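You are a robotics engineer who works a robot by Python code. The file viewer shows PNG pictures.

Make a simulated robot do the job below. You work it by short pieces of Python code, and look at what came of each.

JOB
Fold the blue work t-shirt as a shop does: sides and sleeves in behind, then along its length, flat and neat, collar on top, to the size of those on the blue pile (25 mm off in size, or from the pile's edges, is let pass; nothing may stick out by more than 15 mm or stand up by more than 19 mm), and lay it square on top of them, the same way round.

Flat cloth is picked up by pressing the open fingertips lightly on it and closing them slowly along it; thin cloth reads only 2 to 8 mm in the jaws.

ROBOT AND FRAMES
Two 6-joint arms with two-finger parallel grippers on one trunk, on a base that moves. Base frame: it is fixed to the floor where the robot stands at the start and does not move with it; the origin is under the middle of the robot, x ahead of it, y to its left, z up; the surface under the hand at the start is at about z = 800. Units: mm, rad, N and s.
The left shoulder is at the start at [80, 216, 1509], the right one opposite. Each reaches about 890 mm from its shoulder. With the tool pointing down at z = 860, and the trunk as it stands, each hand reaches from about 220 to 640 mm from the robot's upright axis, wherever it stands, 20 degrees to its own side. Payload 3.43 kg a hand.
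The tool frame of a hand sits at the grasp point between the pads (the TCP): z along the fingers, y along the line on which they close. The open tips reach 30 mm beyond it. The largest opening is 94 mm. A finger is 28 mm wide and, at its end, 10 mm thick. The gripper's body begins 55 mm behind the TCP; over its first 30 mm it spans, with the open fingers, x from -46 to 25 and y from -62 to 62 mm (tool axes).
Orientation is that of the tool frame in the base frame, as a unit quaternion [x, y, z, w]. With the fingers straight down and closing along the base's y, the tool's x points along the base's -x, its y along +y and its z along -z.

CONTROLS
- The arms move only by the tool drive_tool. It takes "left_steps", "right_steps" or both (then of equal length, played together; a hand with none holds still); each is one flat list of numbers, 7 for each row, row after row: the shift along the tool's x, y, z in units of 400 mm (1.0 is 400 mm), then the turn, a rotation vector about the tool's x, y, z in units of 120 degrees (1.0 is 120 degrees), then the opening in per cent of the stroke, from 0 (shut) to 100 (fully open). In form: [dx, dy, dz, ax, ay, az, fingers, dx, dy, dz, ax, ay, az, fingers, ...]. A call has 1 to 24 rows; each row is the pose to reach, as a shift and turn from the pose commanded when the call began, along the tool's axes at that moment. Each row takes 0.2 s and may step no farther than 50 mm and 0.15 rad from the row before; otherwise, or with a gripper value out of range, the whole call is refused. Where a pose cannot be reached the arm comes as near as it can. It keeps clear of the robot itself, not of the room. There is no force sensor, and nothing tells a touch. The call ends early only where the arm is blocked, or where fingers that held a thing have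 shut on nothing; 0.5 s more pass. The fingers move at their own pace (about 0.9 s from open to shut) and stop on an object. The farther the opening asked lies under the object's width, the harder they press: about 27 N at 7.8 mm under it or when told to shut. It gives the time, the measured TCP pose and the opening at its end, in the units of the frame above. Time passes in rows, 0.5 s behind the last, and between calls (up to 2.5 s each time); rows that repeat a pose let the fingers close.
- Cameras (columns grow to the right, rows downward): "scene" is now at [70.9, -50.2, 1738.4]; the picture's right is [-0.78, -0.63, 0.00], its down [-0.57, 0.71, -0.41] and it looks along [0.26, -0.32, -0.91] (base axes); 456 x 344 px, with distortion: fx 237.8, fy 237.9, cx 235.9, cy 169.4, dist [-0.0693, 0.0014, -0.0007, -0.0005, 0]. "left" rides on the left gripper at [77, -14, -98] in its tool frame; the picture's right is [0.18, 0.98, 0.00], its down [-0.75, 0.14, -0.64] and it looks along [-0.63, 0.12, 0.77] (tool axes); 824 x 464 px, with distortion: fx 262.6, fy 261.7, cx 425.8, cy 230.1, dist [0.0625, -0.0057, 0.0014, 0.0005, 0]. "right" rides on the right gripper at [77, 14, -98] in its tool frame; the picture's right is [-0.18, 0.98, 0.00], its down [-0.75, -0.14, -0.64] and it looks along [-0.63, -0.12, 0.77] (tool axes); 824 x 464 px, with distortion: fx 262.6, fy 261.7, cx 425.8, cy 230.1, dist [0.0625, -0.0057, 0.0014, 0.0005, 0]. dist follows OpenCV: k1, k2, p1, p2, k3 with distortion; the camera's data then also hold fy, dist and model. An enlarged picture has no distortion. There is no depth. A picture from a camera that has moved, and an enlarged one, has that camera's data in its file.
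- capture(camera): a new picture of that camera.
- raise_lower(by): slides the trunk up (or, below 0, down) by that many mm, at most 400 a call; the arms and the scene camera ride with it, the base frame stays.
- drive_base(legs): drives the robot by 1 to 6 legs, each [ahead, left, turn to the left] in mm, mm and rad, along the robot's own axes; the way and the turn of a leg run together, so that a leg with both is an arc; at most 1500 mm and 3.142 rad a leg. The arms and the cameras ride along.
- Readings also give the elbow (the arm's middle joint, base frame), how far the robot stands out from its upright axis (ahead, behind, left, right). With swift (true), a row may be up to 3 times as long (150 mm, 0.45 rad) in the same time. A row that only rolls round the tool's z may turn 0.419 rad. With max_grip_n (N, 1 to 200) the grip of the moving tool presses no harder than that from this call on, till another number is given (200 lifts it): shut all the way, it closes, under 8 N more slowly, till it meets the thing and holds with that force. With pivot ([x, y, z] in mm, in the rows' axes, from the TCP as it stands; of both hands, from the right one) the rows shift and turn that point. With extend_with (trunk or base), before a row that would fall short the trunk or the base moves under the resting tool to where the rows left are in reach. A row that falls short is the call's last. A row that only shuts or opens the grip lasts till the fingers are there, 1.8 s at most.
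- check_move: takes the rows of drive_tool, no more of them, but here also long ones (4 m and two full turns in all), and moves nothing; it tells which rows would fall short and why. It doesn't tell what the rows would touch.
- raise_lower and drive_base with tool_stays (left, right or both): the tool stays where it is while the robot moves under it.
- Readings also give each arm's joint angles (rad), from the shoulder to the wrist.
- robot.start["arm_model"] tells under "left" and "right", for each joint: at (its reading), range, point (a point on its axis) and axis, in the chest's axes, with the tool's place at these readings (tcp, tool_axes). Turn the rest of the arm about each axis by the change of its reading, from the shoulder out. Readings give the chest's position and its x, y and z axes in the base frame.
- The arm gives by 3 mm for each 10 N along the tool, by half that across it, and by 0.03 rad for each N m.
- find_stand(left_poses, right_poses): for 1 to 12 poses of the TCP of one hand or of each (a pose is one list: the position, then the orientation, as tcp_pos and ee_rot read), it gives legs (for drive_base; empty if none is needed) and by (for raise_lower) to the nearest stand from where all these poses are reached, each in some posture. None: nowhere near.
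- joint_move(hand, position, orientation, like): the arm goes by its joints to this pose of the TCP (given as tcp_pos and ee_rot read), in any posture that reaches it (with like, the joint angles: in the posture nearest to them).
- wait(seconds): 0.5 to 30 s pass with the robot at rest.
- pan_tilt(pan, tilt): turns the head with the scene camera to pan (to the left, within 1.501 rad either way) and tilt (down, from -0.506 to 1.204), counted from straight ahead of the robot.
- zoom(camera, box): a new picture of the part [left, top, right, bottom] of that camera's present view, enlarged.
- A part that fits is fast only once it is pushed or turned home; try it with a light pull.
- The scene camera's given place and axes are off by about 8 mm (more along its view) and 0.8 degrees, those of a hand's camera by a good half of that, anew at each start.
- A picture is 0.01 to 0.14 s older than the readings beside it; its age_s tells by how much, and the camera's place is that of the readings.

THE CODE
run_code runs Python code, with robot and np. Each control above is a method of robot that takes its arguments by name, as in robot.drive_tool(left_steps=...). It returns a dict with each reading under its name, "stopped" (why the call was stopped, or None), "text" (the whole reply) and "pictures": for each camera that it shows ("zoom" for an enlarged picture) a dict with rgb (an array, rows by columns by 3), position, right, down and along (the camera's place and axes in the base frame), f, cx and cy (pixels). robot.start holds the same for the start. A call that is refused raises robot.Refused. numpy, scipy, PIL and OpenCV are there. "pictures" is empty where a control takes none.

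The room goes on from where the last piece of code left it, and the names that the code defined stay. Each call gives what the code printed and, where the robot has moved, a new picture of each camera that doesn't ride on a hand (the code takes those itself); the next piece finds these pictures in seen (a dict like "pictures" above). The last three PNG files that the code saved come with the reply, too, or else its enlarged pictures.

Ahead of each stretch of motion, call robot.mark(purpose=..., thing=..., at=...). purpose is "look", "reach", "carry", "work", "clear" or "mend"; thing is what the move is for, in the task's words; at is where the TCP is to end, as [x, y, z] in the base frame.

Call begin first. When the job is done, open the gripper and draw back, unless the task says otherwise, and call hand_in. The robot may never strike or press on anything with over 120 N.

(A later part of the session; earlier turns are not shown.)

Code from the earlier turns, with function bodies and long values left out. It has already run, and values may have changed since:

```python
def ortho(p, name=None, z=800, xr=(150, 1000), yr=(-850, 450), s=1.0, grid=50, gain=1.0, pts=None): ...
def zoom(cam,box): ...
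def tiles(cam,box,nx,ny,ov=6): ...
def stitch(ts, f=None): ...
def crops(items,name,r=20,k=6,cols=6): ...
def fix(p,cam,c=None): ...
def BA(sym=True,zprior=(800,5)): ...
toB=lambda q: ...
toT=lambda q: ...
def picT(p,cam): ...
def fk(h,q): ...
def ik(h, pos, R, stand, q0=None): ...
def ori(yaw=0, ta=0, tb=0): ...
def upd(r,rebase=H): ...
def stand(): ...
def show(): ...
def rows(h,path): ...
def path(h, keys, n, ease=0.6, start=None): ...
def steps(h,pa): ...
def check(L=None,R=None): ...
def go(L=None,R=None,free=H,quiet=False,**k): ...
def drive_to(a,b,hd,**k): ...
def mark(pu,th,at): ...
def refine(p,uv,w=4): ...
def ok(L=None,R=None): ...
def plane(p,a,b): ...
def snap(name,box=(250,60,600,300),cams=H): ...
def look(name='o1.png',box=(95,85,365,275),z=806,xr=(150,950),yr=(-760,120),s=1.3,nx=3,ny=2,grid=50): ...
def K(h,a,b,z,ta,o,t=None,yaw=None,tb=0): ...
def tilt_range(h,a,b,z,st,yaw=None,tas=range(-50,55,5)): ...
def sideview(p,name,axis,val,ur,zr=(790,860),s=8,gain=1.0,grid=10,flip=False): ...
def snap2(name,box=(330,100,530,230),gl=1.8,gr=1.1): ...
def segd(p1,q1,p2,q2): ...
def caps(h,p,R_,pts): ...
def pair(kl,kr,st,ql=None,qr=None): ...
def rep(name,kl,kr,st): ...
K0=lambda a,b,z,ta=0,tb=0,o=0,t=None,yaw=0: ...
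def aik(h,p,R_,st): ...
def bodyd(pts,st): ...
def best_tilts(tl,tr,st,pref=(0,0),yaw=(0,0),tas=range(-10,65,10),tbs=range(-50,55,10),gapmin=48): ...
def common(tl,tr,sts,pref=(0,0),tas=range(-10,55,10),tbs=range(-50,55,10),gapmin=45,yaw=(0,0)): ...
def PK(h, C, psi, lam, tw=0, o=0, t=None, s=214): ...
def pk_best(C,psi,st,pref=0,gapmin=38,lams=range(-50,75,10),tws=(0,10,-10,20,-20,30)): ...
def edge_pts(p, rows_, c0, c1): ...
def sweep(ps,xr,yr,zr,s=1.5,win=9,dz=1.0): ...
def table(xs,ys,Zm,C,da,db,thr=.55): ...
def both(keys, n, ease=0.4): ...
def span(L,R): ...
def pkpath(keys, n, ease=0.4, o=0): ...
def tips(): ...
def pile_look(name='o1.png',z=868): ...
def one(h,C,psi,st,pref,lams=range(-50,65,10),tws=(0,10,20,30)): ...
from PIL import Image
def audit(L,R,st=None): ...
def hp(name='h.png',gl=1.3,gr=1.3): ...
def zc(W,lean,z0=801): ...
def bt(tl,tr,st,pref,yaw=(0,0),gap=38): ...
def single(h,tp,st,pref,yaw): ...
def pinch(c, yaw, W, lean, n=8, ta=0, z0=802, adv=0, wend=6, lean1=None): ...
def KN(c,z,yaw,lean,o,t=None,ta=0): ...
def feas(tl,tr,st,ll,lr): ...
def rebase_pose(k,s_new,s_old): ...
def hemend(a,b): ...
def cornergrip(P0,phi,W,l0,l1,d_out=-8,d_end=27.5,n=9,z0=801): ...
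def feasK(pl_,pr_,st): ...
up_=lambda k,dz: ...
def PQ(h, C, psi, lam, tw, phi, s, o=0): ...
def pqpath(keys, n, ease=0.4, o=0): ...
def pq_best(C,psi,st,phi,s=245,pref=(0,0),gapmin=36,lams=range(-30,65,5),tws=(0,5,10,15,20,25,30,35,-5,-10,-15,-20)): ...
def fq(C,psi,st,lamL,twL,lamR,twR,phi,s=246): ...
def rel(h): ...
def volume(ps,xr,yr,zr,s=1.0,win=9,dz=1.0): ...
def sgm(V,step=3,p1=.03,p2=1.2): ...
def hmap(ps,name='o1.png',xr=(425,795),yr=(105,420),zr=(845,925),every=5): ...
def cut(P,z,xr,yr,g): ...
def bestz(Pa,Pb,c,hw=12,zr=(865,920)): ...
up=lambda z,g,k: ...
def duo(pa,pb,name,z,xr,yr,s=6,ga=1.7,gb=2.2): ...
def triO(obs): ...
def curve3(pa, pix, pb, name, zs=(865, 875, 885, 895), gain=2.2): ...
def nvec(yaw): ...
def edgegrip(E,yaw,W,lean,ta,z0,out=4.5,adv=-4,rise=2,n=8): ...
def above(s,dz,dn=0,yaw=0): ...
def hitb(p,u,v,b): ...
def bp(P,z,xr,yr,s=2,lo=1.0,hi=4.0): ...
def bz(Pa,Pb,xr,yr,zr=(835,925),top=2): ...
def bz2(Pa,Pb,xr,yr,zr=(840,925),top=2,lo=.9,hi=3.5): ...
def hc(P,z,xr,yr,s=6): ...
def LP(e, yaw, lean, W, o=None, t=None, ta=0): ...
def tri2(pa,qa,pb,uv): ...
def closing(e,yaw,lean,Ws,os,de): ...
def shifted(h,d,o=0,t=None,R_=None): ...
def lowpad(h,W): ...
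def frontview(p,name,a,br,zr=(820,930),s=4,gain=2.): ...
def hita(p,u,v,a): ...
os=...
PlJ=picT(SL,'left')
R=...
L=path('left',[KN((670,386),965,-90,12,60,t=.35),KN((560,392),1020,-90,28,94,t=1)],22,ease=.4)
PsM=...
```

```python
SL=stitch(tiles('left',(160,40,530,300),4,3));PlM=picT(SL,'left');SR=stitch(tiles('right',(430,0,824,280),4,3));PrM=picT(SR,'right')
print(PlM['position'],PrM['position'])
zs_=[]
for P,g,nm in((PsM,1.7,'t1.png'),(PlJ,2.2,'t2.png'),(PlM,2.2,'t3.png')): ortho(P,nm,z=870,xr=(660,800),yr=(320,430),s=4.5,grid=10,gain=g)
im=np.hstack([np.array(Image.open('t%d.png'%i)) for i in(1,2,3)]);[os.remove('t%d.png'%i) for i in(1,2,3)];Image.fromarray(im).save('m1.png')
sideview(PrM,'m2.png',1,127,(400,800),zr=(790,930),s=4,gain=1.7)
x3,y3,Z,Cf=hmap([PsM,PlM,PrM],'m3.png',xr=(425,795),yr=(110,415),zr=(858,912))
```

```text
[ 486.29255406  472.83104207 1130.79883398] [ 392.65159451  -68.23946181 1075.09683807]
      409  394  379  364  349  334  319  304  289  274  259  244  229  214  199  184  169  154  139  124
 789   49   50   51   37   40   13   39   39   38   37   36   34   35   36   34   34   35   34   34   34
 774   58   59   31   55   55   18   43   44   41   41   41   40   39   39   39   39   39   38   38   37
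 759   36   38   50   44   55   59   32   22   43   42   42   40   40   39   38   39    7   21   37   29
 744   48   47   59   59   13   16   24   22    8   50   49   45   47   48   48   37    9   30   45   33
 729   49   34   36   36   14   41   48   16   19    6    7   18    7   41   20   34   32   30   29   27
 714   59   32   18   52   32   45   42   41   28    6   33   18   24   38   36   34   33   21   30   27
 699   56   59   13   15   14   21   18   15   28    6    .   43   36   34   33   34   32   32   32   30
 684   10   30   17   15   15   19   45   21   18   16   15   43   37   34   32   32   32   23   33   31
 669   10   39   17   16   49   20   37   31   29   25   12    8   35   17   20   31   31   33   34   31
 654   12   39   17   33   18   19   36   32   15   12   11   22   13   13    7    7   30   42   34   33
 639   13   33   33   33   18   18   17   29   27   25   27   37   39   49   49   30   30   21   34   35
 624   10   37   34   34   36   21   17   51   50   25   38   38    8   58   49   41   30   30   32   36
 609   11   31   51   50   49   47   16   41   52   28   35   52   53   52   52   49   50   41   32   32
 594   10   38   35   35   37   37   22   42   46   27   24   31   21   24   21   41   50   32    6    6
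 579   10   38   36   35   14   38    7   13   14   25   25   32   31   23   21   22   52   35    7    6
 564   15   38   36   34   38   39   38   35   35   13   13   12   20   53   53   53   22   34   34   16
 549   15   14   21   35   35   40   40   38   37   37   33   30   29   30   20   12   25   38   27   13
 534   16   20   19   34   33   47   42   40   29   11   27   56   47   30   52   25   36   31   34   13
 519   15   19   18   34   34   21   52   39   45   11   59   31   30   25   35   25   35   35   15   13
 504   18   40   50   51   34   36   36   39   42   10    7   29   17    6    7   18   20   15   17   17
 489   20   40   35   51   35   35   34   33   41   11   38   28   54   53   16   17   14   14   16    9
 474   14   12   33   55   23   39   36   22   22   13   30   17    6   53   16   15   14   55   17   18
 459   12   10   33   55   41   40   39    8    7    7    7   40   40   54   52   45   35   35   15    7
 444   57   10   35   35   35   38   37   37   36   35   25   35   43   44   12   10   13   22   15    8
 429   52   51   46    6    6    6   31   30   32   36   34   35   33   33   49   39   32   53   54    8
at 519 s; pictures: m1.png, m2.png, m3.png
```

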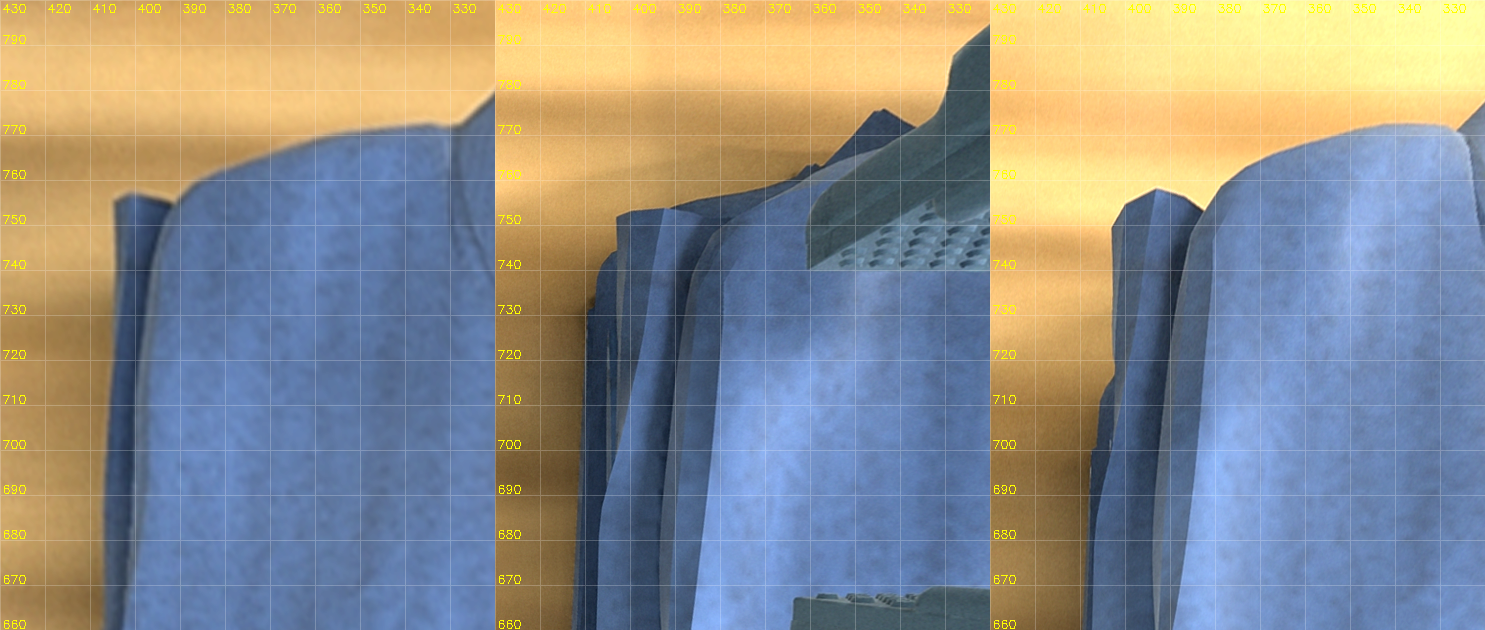

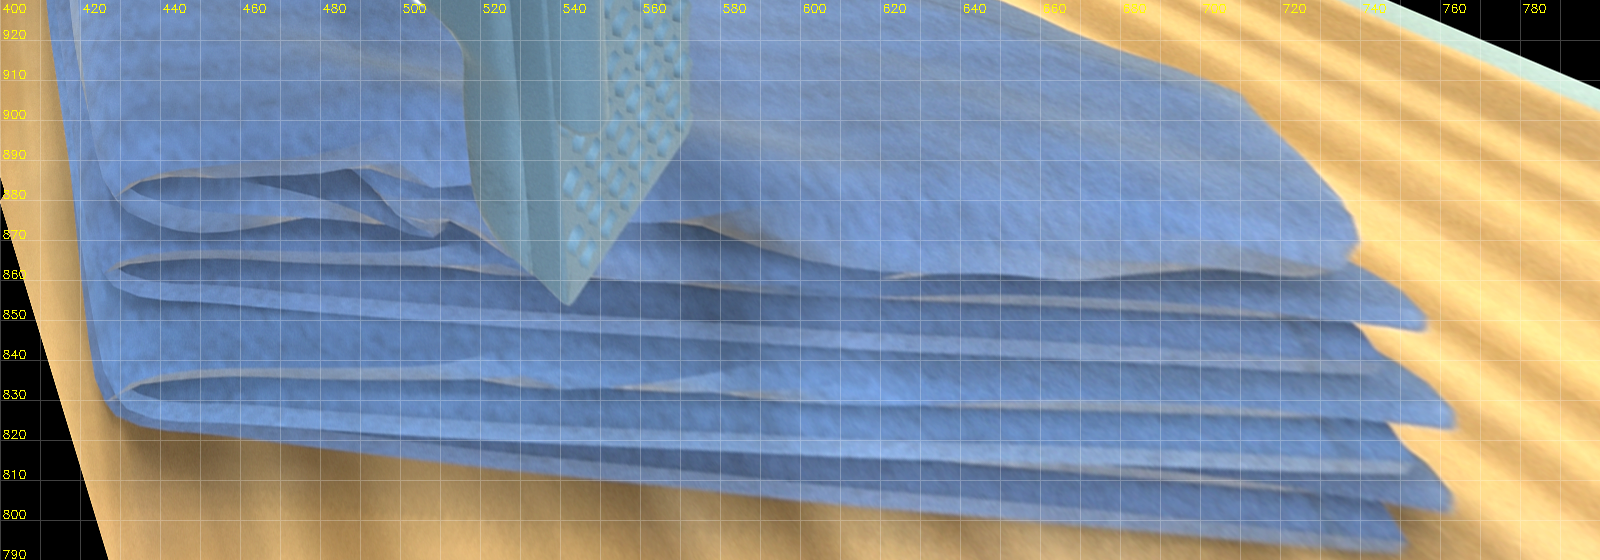

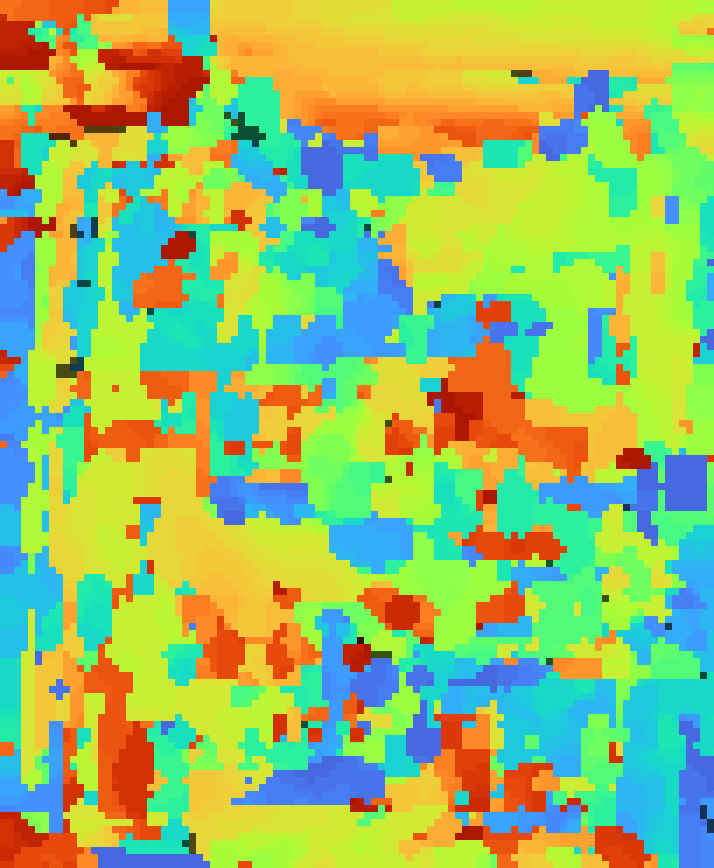

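```python
mark('mend','blue work t-shirt: smooth the left shoulder out over the hem corner',(722,374,900))
L=path('left',[KN((660,372),955,-90,12,55,t=.45),KN((720,360),905,-90,1,28,t=.78),KN((722,360),870.5,-90,0,26,t=1)],13,ease=.45)
if ok(L,None):
    go(L,None,free=('right',))
    Z0=picT(zoom('left',(330,90,560,220)),'left')
    L=path('left',[KN((723.5,368),870.5,-90,0,26)],3)
    go(L,None,free=('right',))
    Z1=picT(zoom('left',(330,90,560,220)),'left')
    for P,nm in((Z0,'t1.png'),(Z1,'t2.png')): ortho(P,nm,z=870,xr=(670,780),yr=(350,430),s=7,grid=10,gain=2.3)
    im=np.hstack([np.array(Image.open('t%d.png'%i)) for i in(1,2)]);[os.remove('t%d.png'%i) for i in(1,2)];Image.fromarray(im).save('m1.png')
    S=stitch(tiles('scene',(110,135,240,275),3,3)); Ps=picT(S,'scene'); ortho(Ps,'m2.png',z=880,xr=(380,850),yr=(90,450),s=2.2,grid=25,gain=1.4)
```

```text
[('left', 32.1, 0.066)] every row is in reach
left meas [721.8 359.6 901.5] cmd [722.  360.  900.5] rot err [ 0.005 -0.007 -0.007] zax [ 0.01  0.   -1.  ] open 23.7 q [0.01, 0.567, 0.0, 1.072, -0.005, -1.632, -1.597]
right meas [ 482.5  -26.5 1003.4] cmd [ 483.3  -26.6 1003.4] rot err [ 0.001  0.    -0.004] zax [ 0.23  0.23 -0.95] open 92.0 q [-0.026, -0.168, 0.0, 2.353, 0.243, -1.932, -0.323]
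stand [  97.305  132.166    0.008 1407.8  ] t 522.3 stopped None
left meas [723.7 367.2 901.6] cmd [723.5 368.  900.5] rot err [ 0.006 -0.005 -0.008] zax [ 0.01  0.01 -1.  ] open 23.7 q [0.024, 0.574, 0.0, 1.058, -0.003, -1.627, -1.611]
right meas [ 482.4  -26.7 1003.4] cmd [ 482.5  -26.5 1003.4] rot err [0. 0. 0.] zax [ 0.23  0.23 -0.95] open 92.0 q [-0.026, -0.168, 0.0, 2.353, 0.243, -1.932, -0.323]
stand [  97.253  131.854    0.008 1407.8  ] t 523.8 stopped None
at 524 s; pictures: scene, m1.png, m2.png
```

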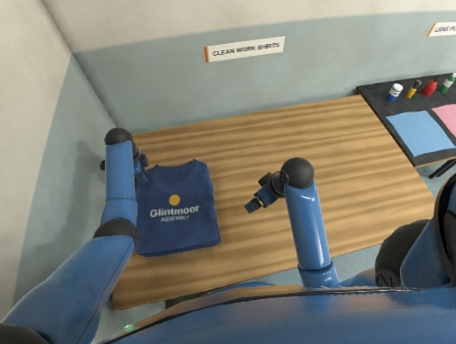

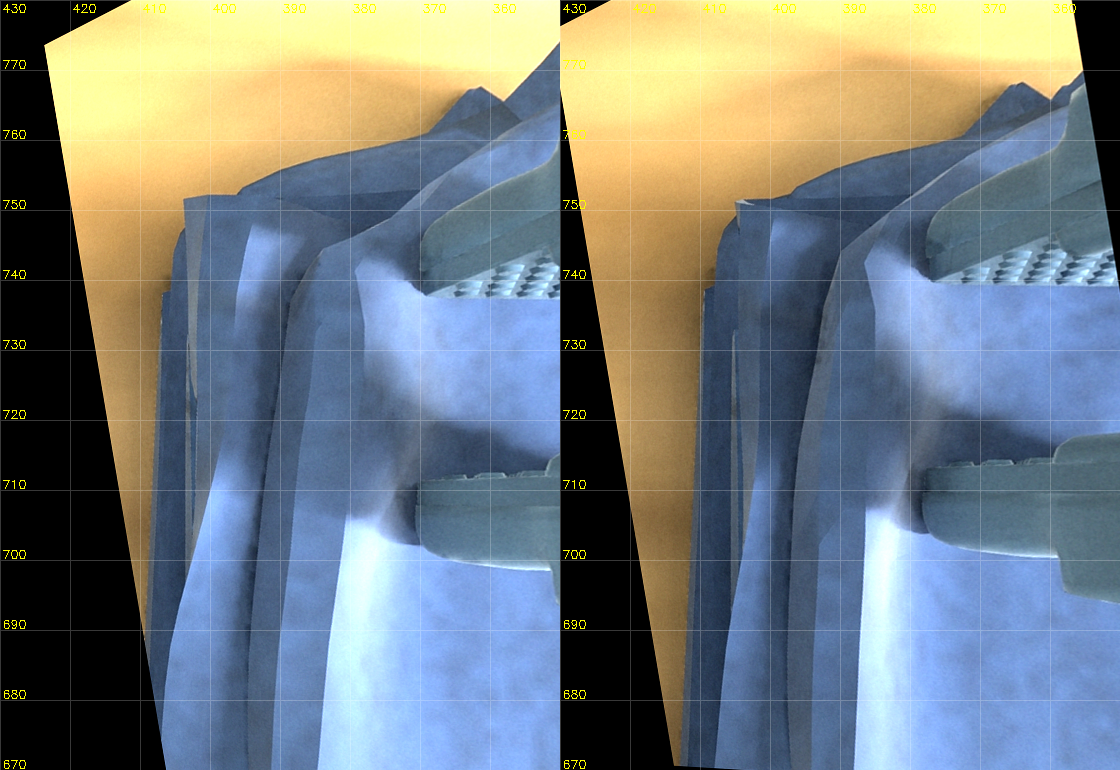

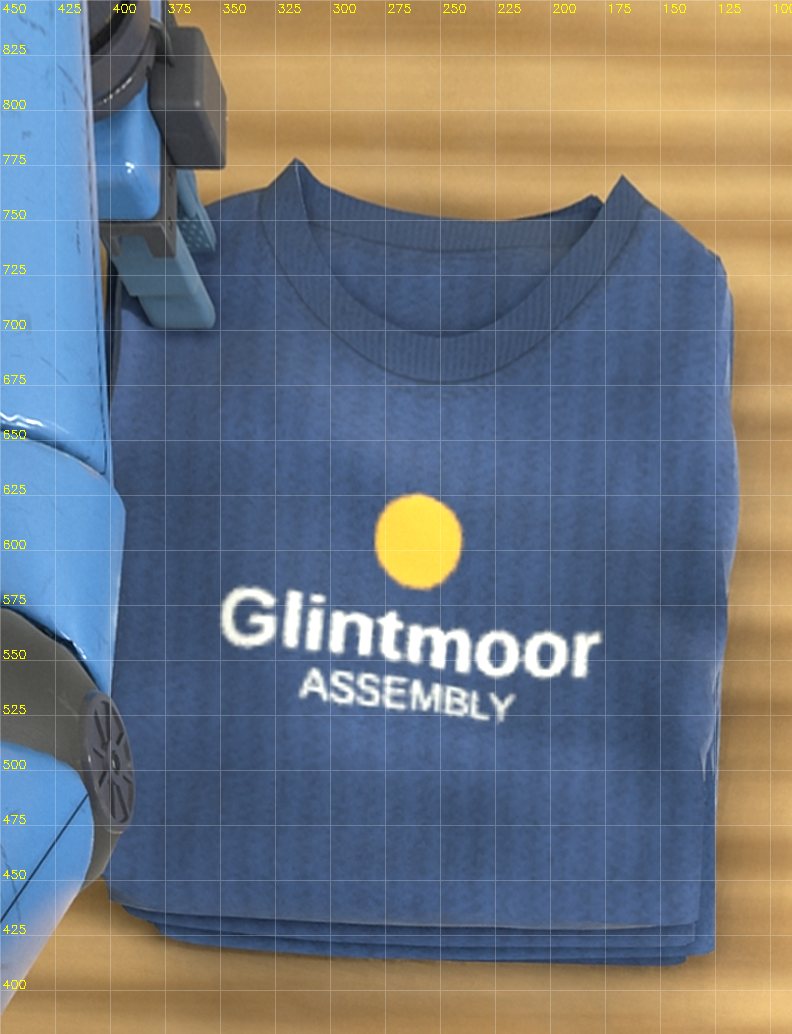

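```python
L=path('left',[KN((726,381),870.5,-90,0,26)],4)
go(L,None,free=('right',))
Z2=picT(zoom('left',(330,90,560,220)),'left')
L=path('left',[KN((726,381),880,-90,0,26,t=.35),KN((716,381),925,-90,4,40,t=1)],6)
if ok(L,None):
    go(L,None)
    Z3=picT(zoom('left',(330,90,560,220)),'left')
    for P,nm in((Z2,'t1.png'),(Z3,'t2.png')): ortho(P,nm,z=870,xr=(670,780),yr=(350,430),s=7,grid=10,gain=2.3)
    im=np.hstack([np.array(Image.open('t%d.png'%i)) for i in(1,2)]);[os.remove('t%d.png'%i) for i in(1,2)];Image.fromarray(im).save('m1.png')
    S=stitch(tiles('scene',(110,135,240,275),3,3)); Ps=picT(S,'scene'); ortho(Ps,'m2.png',z=880,xr=(380,850),yr=(90,450),s=2.2,grid=25,gain=1.4)
    pl,pr=hp('m3.png',1.8,1.3)
```

```text
left meas [726.7 380.8 901.1] cmd [726.  381.  900.5] rot err [ 0.002 -0.004 -0.007] zax [ 0.  0. -1.] open 26.0 q [0.049, 0.588, 0.0, 1.033, -0.002, -1.616, -1.635]
right meas [ 482.6  -26.5 1003.4] cmd [ 482.4  -26.7 1003.4] rot err [0. 0. 0.] zax [ 0.23  0.23 -0.95] open 92.0 q [-0.026, -0.168, 0.0, 2.353, 0.243, -1.932, -0.323]
stand [  97.419  132.083    0.008 1407.8  ] t 525.4 stopped None
[('left', 16.9, 0.027)] every row is in reach
left meas [714.3 381.  955.1] cmd [713.9 381.  954.9] rot err [ 0.002 -0.002 -0.006] zax [ 0.07  0.   -1.  ] open 38.4 q [0.052, 0.51, 0.0, 1.335, 0.003, -1.773, -1.637]
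right meas [ 482.8  -26.4 1003.3] cmd [ 482.6  -26.5 1003.4] rot err [0. 0. 0.] zax [ 0.23  0.23 -0.95] open 92.0 q [-0.026, -0.166, 0.0, 2.353, 0.243, -1.932, -0.323]
stand [  97.7    132.228    0.008 1407.8  ] t 527.4 stopped None
at 527 s; pictures: scene, m1.png, m2.png, m3.png
```

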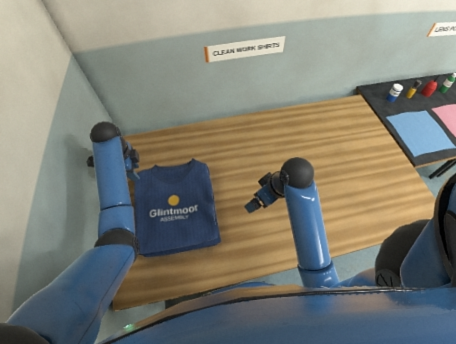

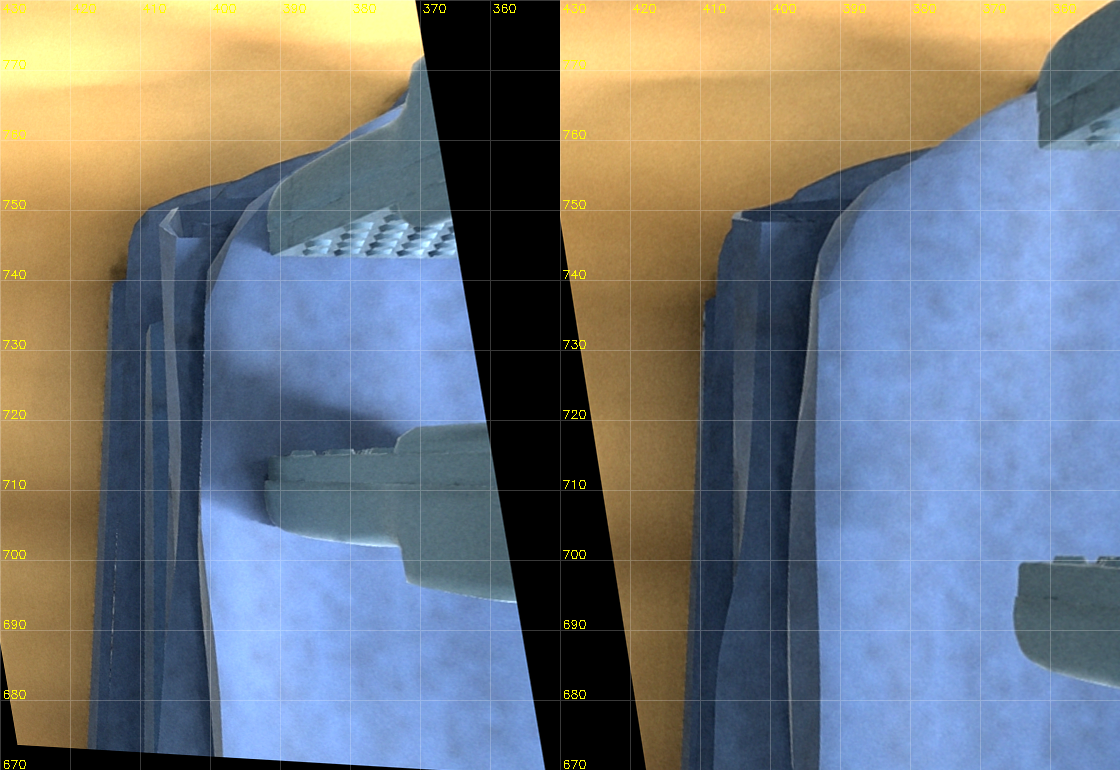

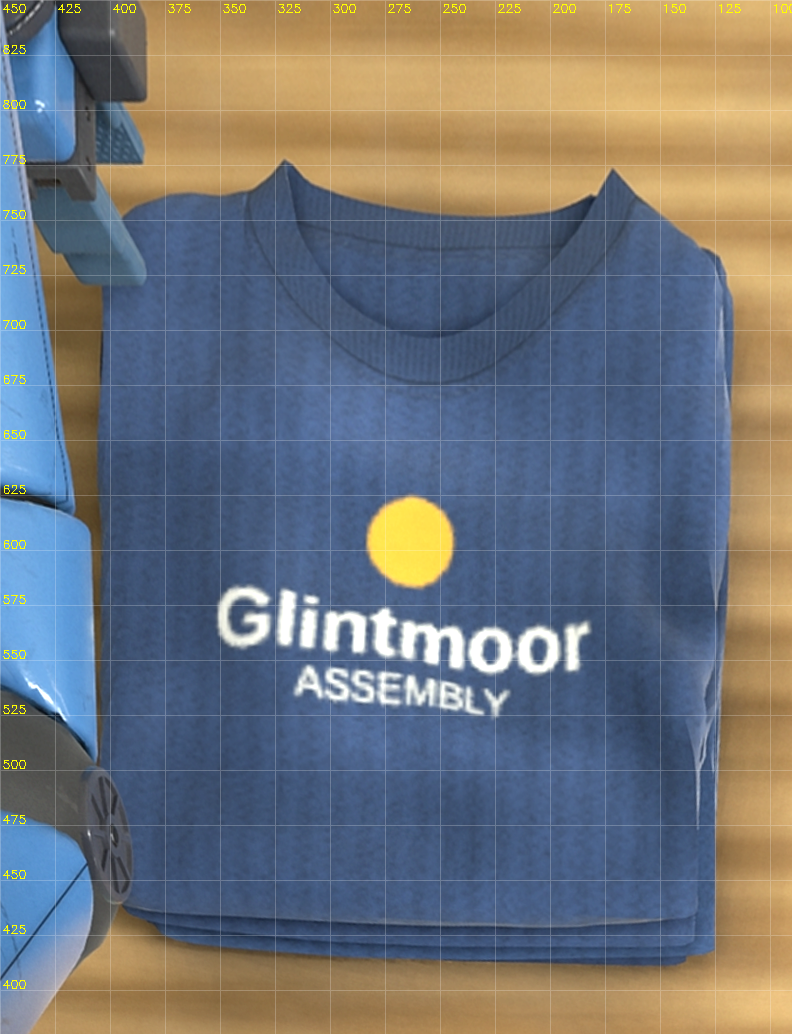

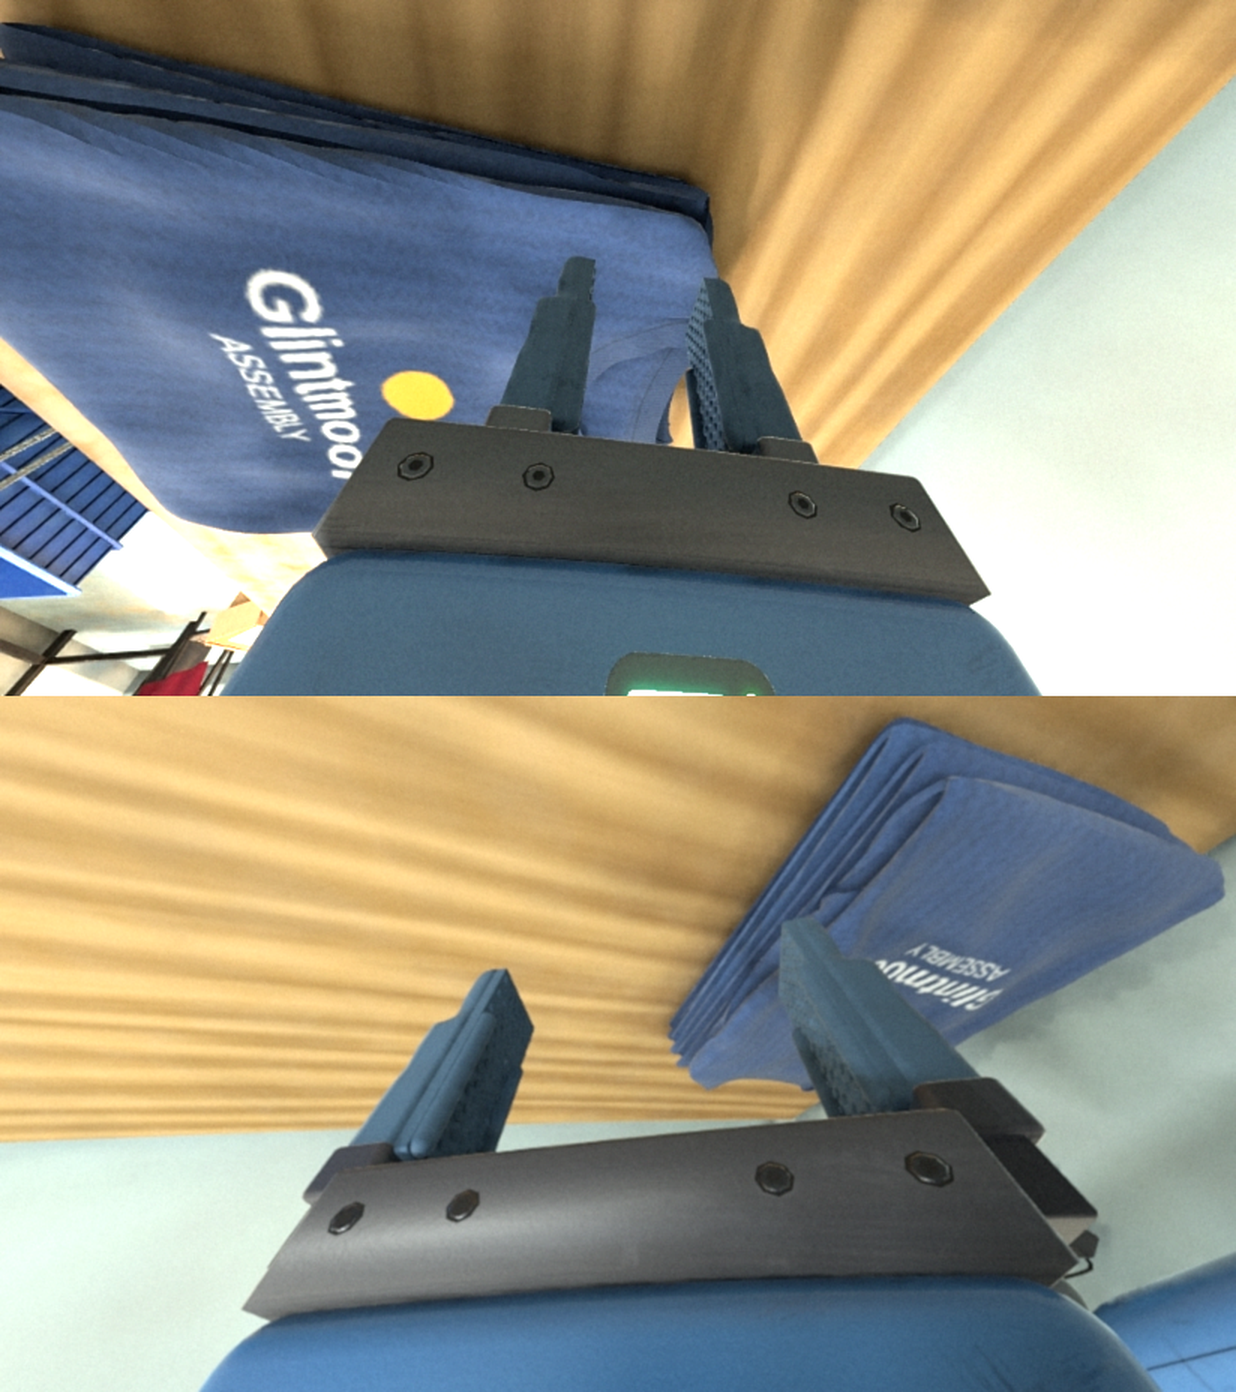

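```python
SR=stitch(tiles('right',(430,0,824,280),4,3));PrN=picT(SR,'right');SL=stitch(tiles('left',(0,30,560,400),4,3));PlN=picT(SL,'left');PsN=Ps
sideview(PrM,'t1.png',1,131,(400,800),zr=(830,930),s=4,gain=1.7);sideview(PrN,'t2.png',1,131,(400,800),zr=(830,930),s=4,gain=1.7)
im=np.vstack([np.array(Image.open('t%d.png'%i)) for i in(1,2)]);[os.remove('t%d.png'%i) for i in(1,2)];Image.fromarray(im).save('m1.png')
sideview(PlJ,'t1.png',1,138,(400,680),zr=(850,940),s=5,gain=1.7);sideview(PlN,'t2.png',1,138,(400,680),zr=(850,940),s=5,gain=1.7)
im=np.vstack([np.array(Image.open('t%d.png'%i)) for i in(1,2)]);[os.remove('t%d.png'%i) for i in(1,2)];Image.fromarray(im).save('m2.png')
x3,y3,Z,Cf=hmap([PsN,PlN,PrN],'m3.png',xr=(425,795),yr=(110,415),zr=(868,915))
```

```text
409  394  379  364  349  334  319  304  289  274  259  244  229  214  199  184  169  154  139  124
 789   57   57   56   59   44   60   40   39   52   45   39   35   37   36   20   20   33   32   39   33
 774   50    .   57    .   52   57   42   39   62   41   39   31   39   39   40   38   38   38   40   38
 759   62   62   62   21   61    .   24   60   44   40   40   42   43   42   43   39   35   57   37   37
 744   53   46   33   31   28   28   25   62   18   18   18   18   49   46   47   33   21   22   19   59
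 729   16   49   62   31   28   29   28   22   19   19   19   20   22   38   39   26   22   23   33   62
 714   19   16   62   31   30   29   29   21   22   17   18   20   28   42   42   32   32   34   34   19
 699   52   60   61   54   17   62   57   21   22   16   29    .   27   42   32   35   34   34   34   19
 684   17   16   57   62   19   26   47   38   38   22   19   20    .   29   31   32   34   36   34   23
 669   17   18   33   33   34   35    .   23   40   18   18   18   25   45   20   41   42   35   54   57
 654   18   35   35   34   35   35   35   25   62   27   27   26   25   21   21   60   42   35   37   21
 639   33   37   36   35   34   33   33   23   31   29   28   32   43   59   21   31   41   59   62   57
 624   16   38   45   33   34   33   33   29   29   30   30   32   59   59   52   58   40   51   45   59
 609   38   38   44   33   37   36   40   28   28   56   53   31   60   60   54   58   42   50   60   58
 594   33   39   26   34   38   38   42   29   28   28   28   30   22   59   47   48   45   51   60   61
 579   33   38   23   34   38   39   37   33   30   30   28   23   23    .   62   49   43   31   39   28
 564   16   39   21   41   37   39   40   29   35   32   30   28   29   39   41   35   34   19   21   16
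 549   30   28   21   43   38   40   41   39   37   36   33   29   29   30   33   36   45   18   32   27
 534   31   20   46   33   57   39   41   40   38   38   37   31   31   30   16   27   29   21   20    .
 519   31   33   34   33   57   37   39   38   36   35   36   34   32   25   24   35   36   46   26   16
 504   23   31   36   21   21   46   52   58   33   32   35   37   37   35   36   35   35   45   48   39
 489   25   32   45   22   29   35   34   33   31   30   31   35   37   37   36   35   36   38   21   20
 474   21   37   49   25   20   38   36   22   31   29   30   21   37   38   38   37   37   21   21   62
 459   35   39   49   25   21   29   27   25   23   21   30   31   46   38   38   38   37   38   22   62
 444   20   34   48   22   21   28    .   25   24   23   22   24   24   16   24   24   30   17   22   35
 429   37   37   45   28   23   26   30   33   35   36   36   32   35   36   34   33   58   17   23   36
at 527 s; pictures: m1.png, m2.png, m3.png
```

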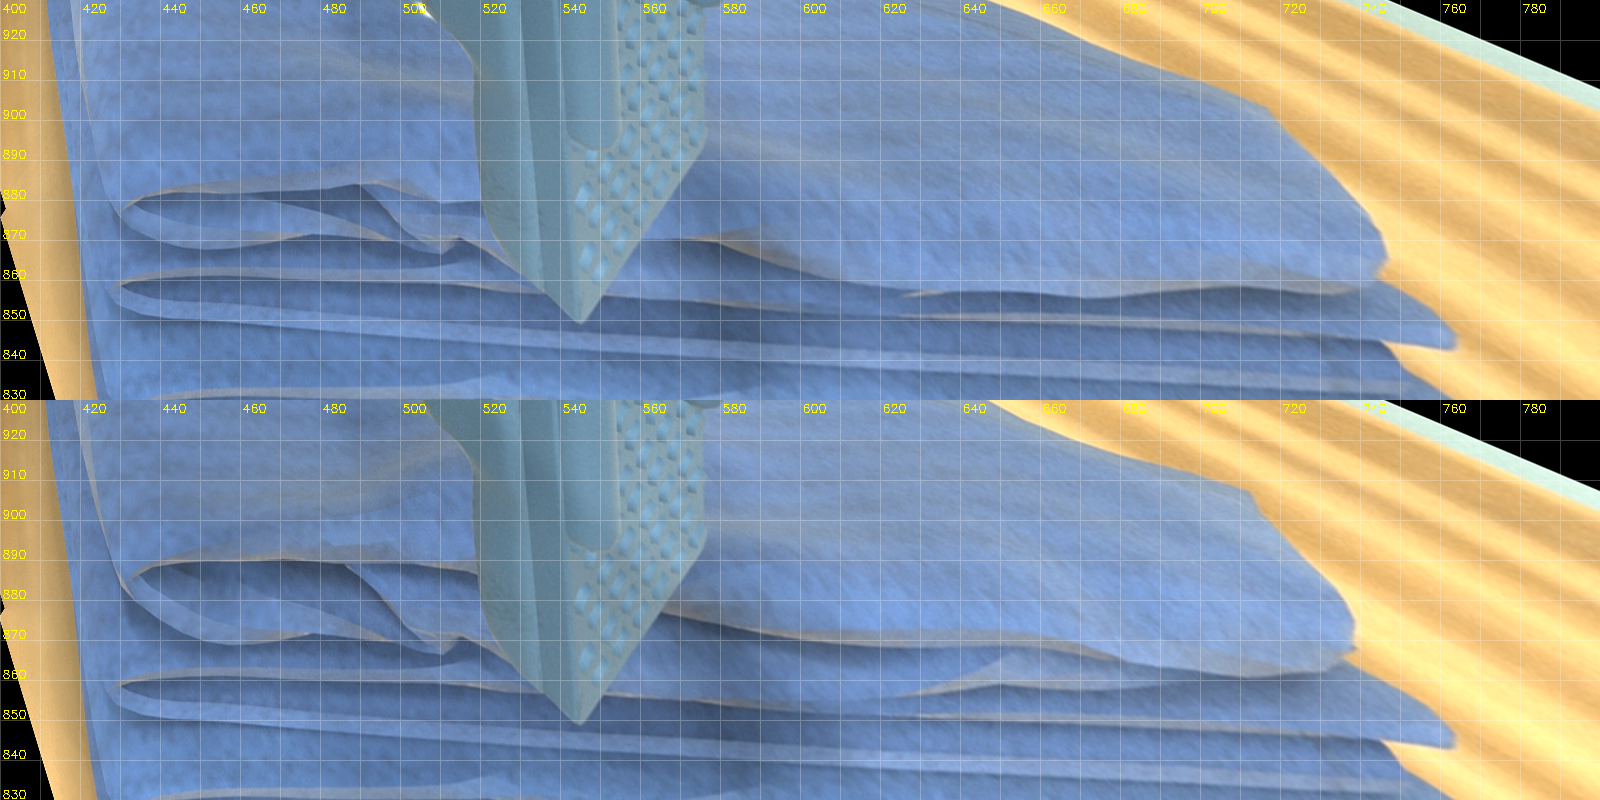

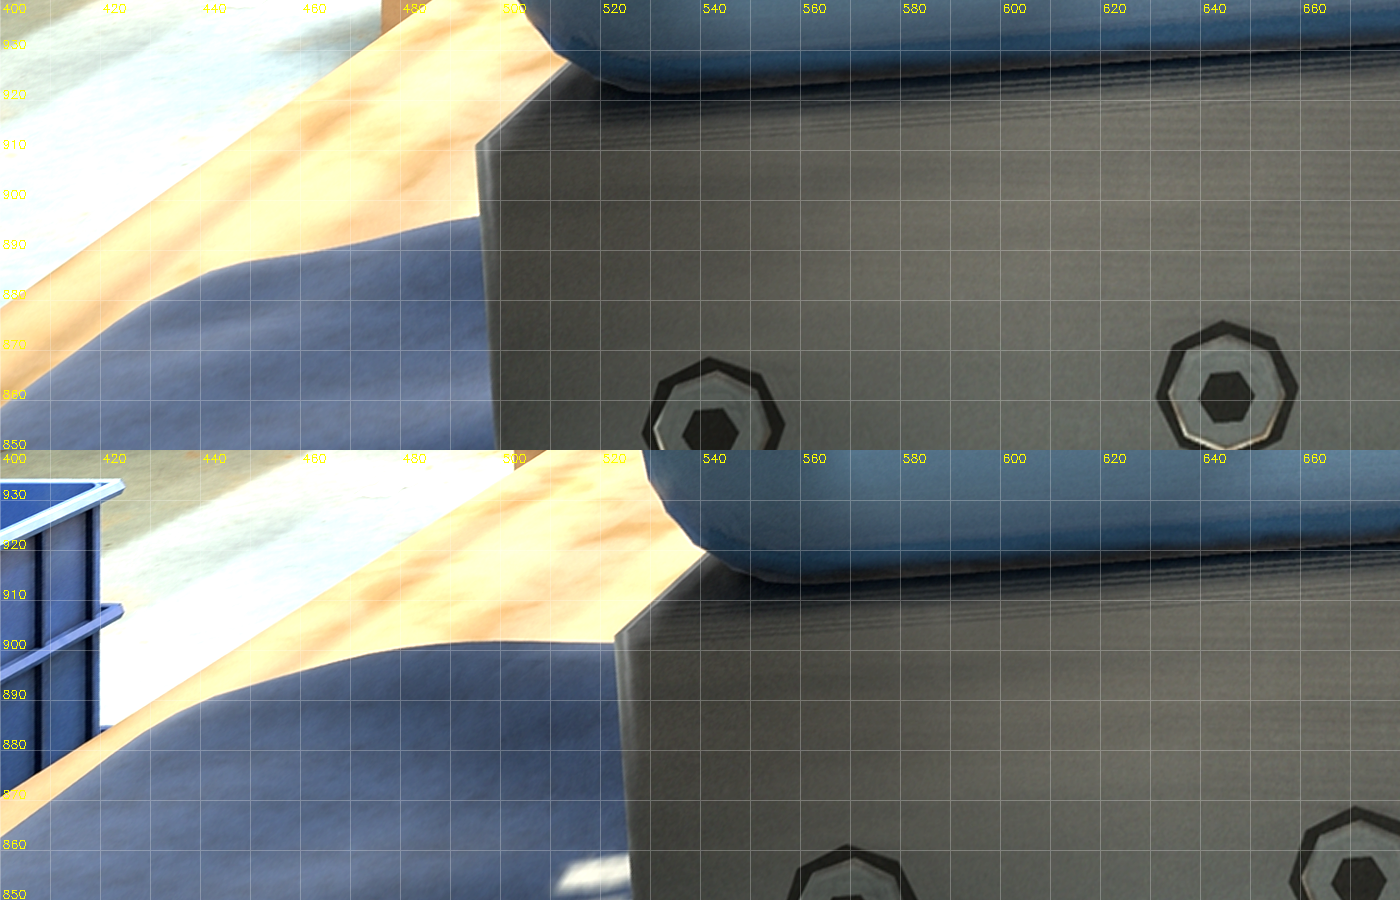

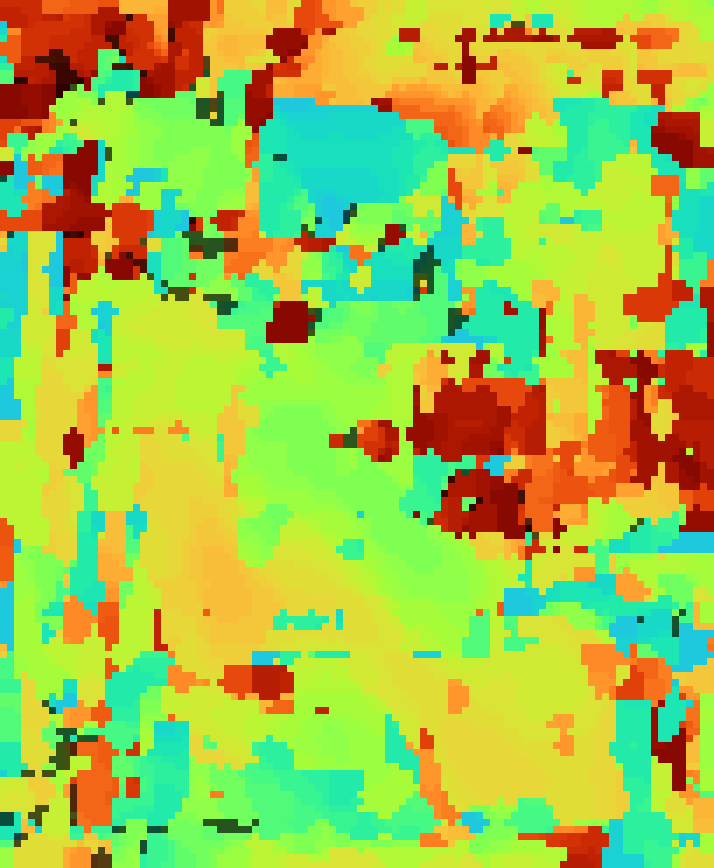

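```python
mark('work','blue work t-shirt: pat the right side fold flat',(505,138,894))
R=path('right',[KN((500,95),945,70,0,60,t=.55,ta=4),KN((505,142),912,90,0,40,t=.8),KN((505,138),863,90,0,40,t=1)],15,ease=.35)
L=path('left',[KN((690,383),965,-90,12,60,t=.35),KN((580,392),1020,-90,27,94,t=1)],15,ease=.5)
print([(float(a),float(b),c) if a is not None and b is not None else (a,b,c) for a,b,c in audit(L,R)])
if ok(L,R):
    go(L,R,free=('left',))
    mark('work','blue work t-shirt: pat the right side fold flat',(590,132,894))
    R=path('right',[KN((506,138),898,90,0,40,t=.2),KN((540,138),914,90,0,40,t=.42),KN((586,137),910,90,0,40,t=.62),KN((590,135),890,90,0,40,t=.78),KN((590,132),863,90,0,40,t=1)],12,ease=.3)
    if ok(None,R):
        go(None,R,free=('left',))
        pl,pr=hp('m2.png',1.8,1.3)
```

```text
[(0.23, 0.06, 278), (0.22, 0.04, 269), (0.21, 0.02, 259), (0.2, 0.0, 248), (0.18, -0.02, 237), (0.17, -0.03, 226), (0.17, -0.04, 206), (0.16, -0.05, 185), (0.15, -0.03, 165), (0.15, -0.0, 141), (0.15, 0.02, 129), (0.16, 0.06, 130), (0.16, 0.1, 135), (0.17, 0.14, 139), (0.18, 0.17, 144)]
[('left', 18.2, 0.04), ('right', 23.0, 0.129)] right hand would fall short: row 6, 7, 8, 9 (row 6: joint 5 at its end (1 is at the shoulder); short by 18.0 mm and 0.122 rad; another posture of the arm reaches the last pose; with extend_with the robot looks for a place from which the rows are in reach)
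at 527 s; pictures: scene
```

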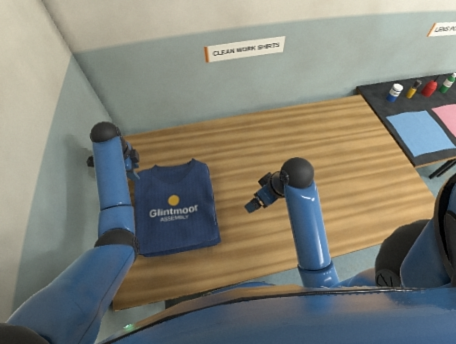

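```python
R=path('right',[KN((500,90),935,68,-3,60,t=.52,ta=12),KN((505,142),910,90,0,40,t=.8,ta=3),KN((505,138),863,90,0,40,t=1)],15,ease=.35)
if ok(L,R):
    go(L,R,free=('left',))
    mark('work','blue work t-shirt: pat the right side fold flat',(590,132,894))
    R=path('right',[KN((506,138),898,90,0,40,t=.2),KN((540,138),914,90,0,40,t=.42),KN((586,137),910,90,0,40,t=.62),KN((590,135),890,90,0,40,t=.78),KN((590,132),863,90,0,40,t=1)],12,ease=.3)
    if ok(None,R):
        go(None,R,free=('left',))
        pl,pr=hp('m2.png',1.8,1.3)
```

```text
[('left', 18.2, 0.04), ('right', 23.7, 0.13)] every row is in reach
left meas [ 566.8  391.9 1046.1] cmd [ 566.4  392.  1046.7] rot err [-0.004 -0.002  0.005] zax [ 0.46 -0.   -0.89] open 94.1 q [0.136, 0.007, 0.0, 2.288, 0.07, -1.826, -1.677]
right meas [505.  138.8 897.7] cmd [505. 138. 893.] rot err [ 0.004  0.002 -0.002] zax [-0.  0. -1.] open 40.5 q [-0.586, 0.117, 0.0, 1.728, 0.003, -1.845, -0.972]
stand [  96.171  132.291    0.008 1407.8  ] t 531.9 stopped None
[('right', 26.0, 0.0)] every row is in reach
left meas [ 566.4  392.  1046.5] cmd [ 566.8  391.9 1046.1] rot err [ 0.001 -0.003 -0.001] zax [ 0.46 -0.   -0.89] open 94.1 q [0.136, 0.007, 0.0, 2.288, 0.068, -1.826, -1.677]
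right meas [590.  132.3 897.1] cmd [590. 132. 893.] rot err [ 0.003 -0.003 -0.002] zax [ 0.  0. -1.] open 39.9 q [-0.471, 0.309, 0.0, 1.464, 0.002, -1.77, -1.087]
stand [  95.532  132.494    0.008 1408.   ] t 534.9 stopped None
at 535 s; pictures: scene, m2.png
```

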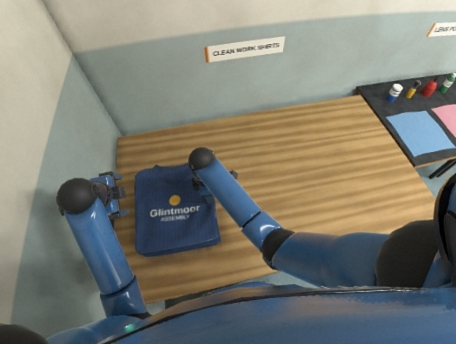

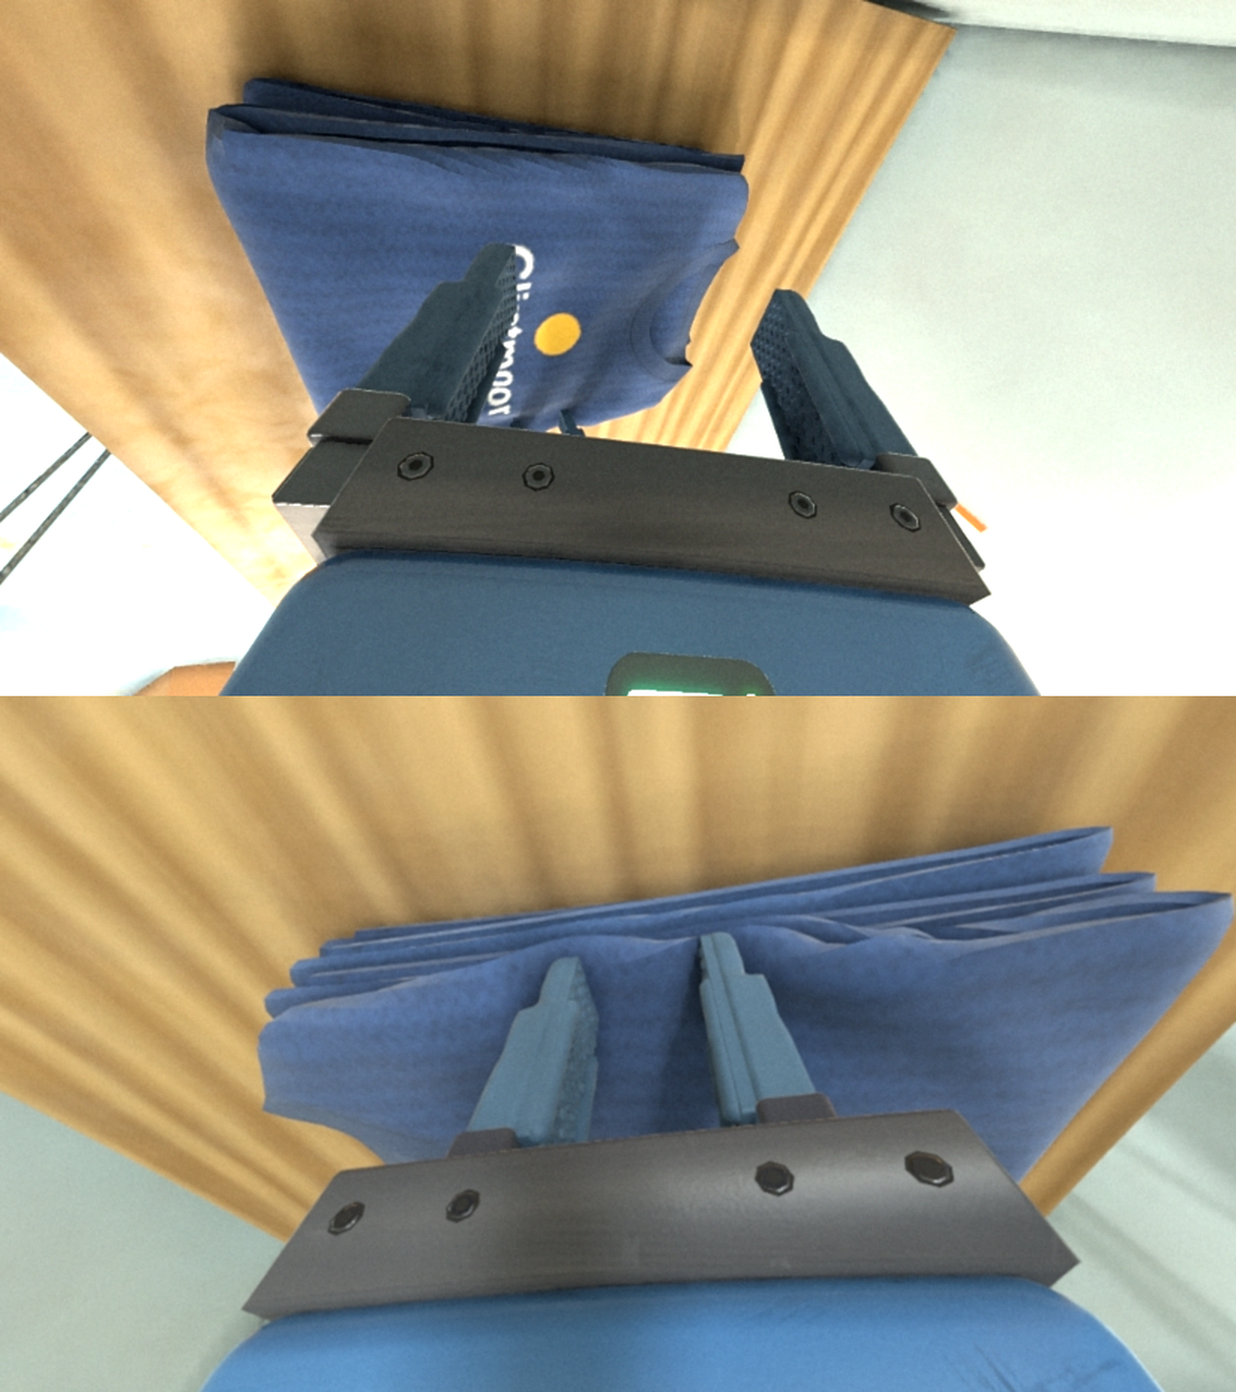

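```python
mark('clear','blue work t-shirt on the blue pile',(590,-20,990))
R=path('right',[KN((590,132),900,90,0,44,t=.4),KN((590,118),945,90,-3,80,t=1,ta=6)],7,ease=.3)
if ok(None,R):
    go(None,R)
    SR=stitch(tiles('right',(100,90,824,300),5,2));PrO=picT(SR,'right')
    R=path('right',[KN((590,-10),975,90,0,94,ta=28)],9)
    if ok(None,R):
        go(None,R)
        SR=stitch(tiles('right',(200,20,720,280),4,3));PrP=picT(SR,'right');SL=stitch(tiles('left',(120,40,530,300),4,3));PlP=picT(SL,'left')
        S=stitch(tiles('scene',(110,135,240,275),3,3)); PsP=picT(S,'scene'); ortho(PsP,'m1.png',z=880,xr=(380,850),yr=(90,450),s=2.2,grid=25,gain=1.4)
        sideview(PrP,'m2.png',1,131,(400,800),zr=(790,990),s=3.5,gain=1.7)
        x3,y3,Z,Cf=hmap([PsP,PrO,PrP,PlP],'m3.png',xr=(425,795),yr=(110,415),zr=(862,912))
        print(PrO['position'],PrP['position'])
```

```text
[('right', 15.1, 0.036)] every row is in reach
left meas [ 567.8  391.6 1045.9] cmd [ 566.4  392.  1046.5] rot err [-0.001  0.003  0.001] zax [ 0.46 -0.   -0.89] open 94.1 q [0.136, 0.007, 0.0, 2.288, 0.07, -1.827, -1.677]
right meas [588.7 114.5 974.5] cmd [588.4 114.9 974.8] rot err [-0.     0.002  0.001] zax [ 0.05  0.1  -0.99] open 80.0 q [-0.407, 0.279, 0.0, 1.756, 0.082, -1.943, -1.127]
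stand [  97.617  132.114    0.008 1407.8  ] t 536.9 stopped None
[('right', 24.9, 0.068)] right hand would fall short: row 7, 8, 9 (row 7: joint 5 at its end (1 is at the shoulder); short by 10.0 mm and 0.017 rad; the last pose is in reach with the trunk moved by 50.0 mm; with extend_with the robot looks for a place from which the rows are in reach)
at 537 s; pictures: scene, 1721_zoom.png, 1722_zoom.png, 1723_zoom.png
```

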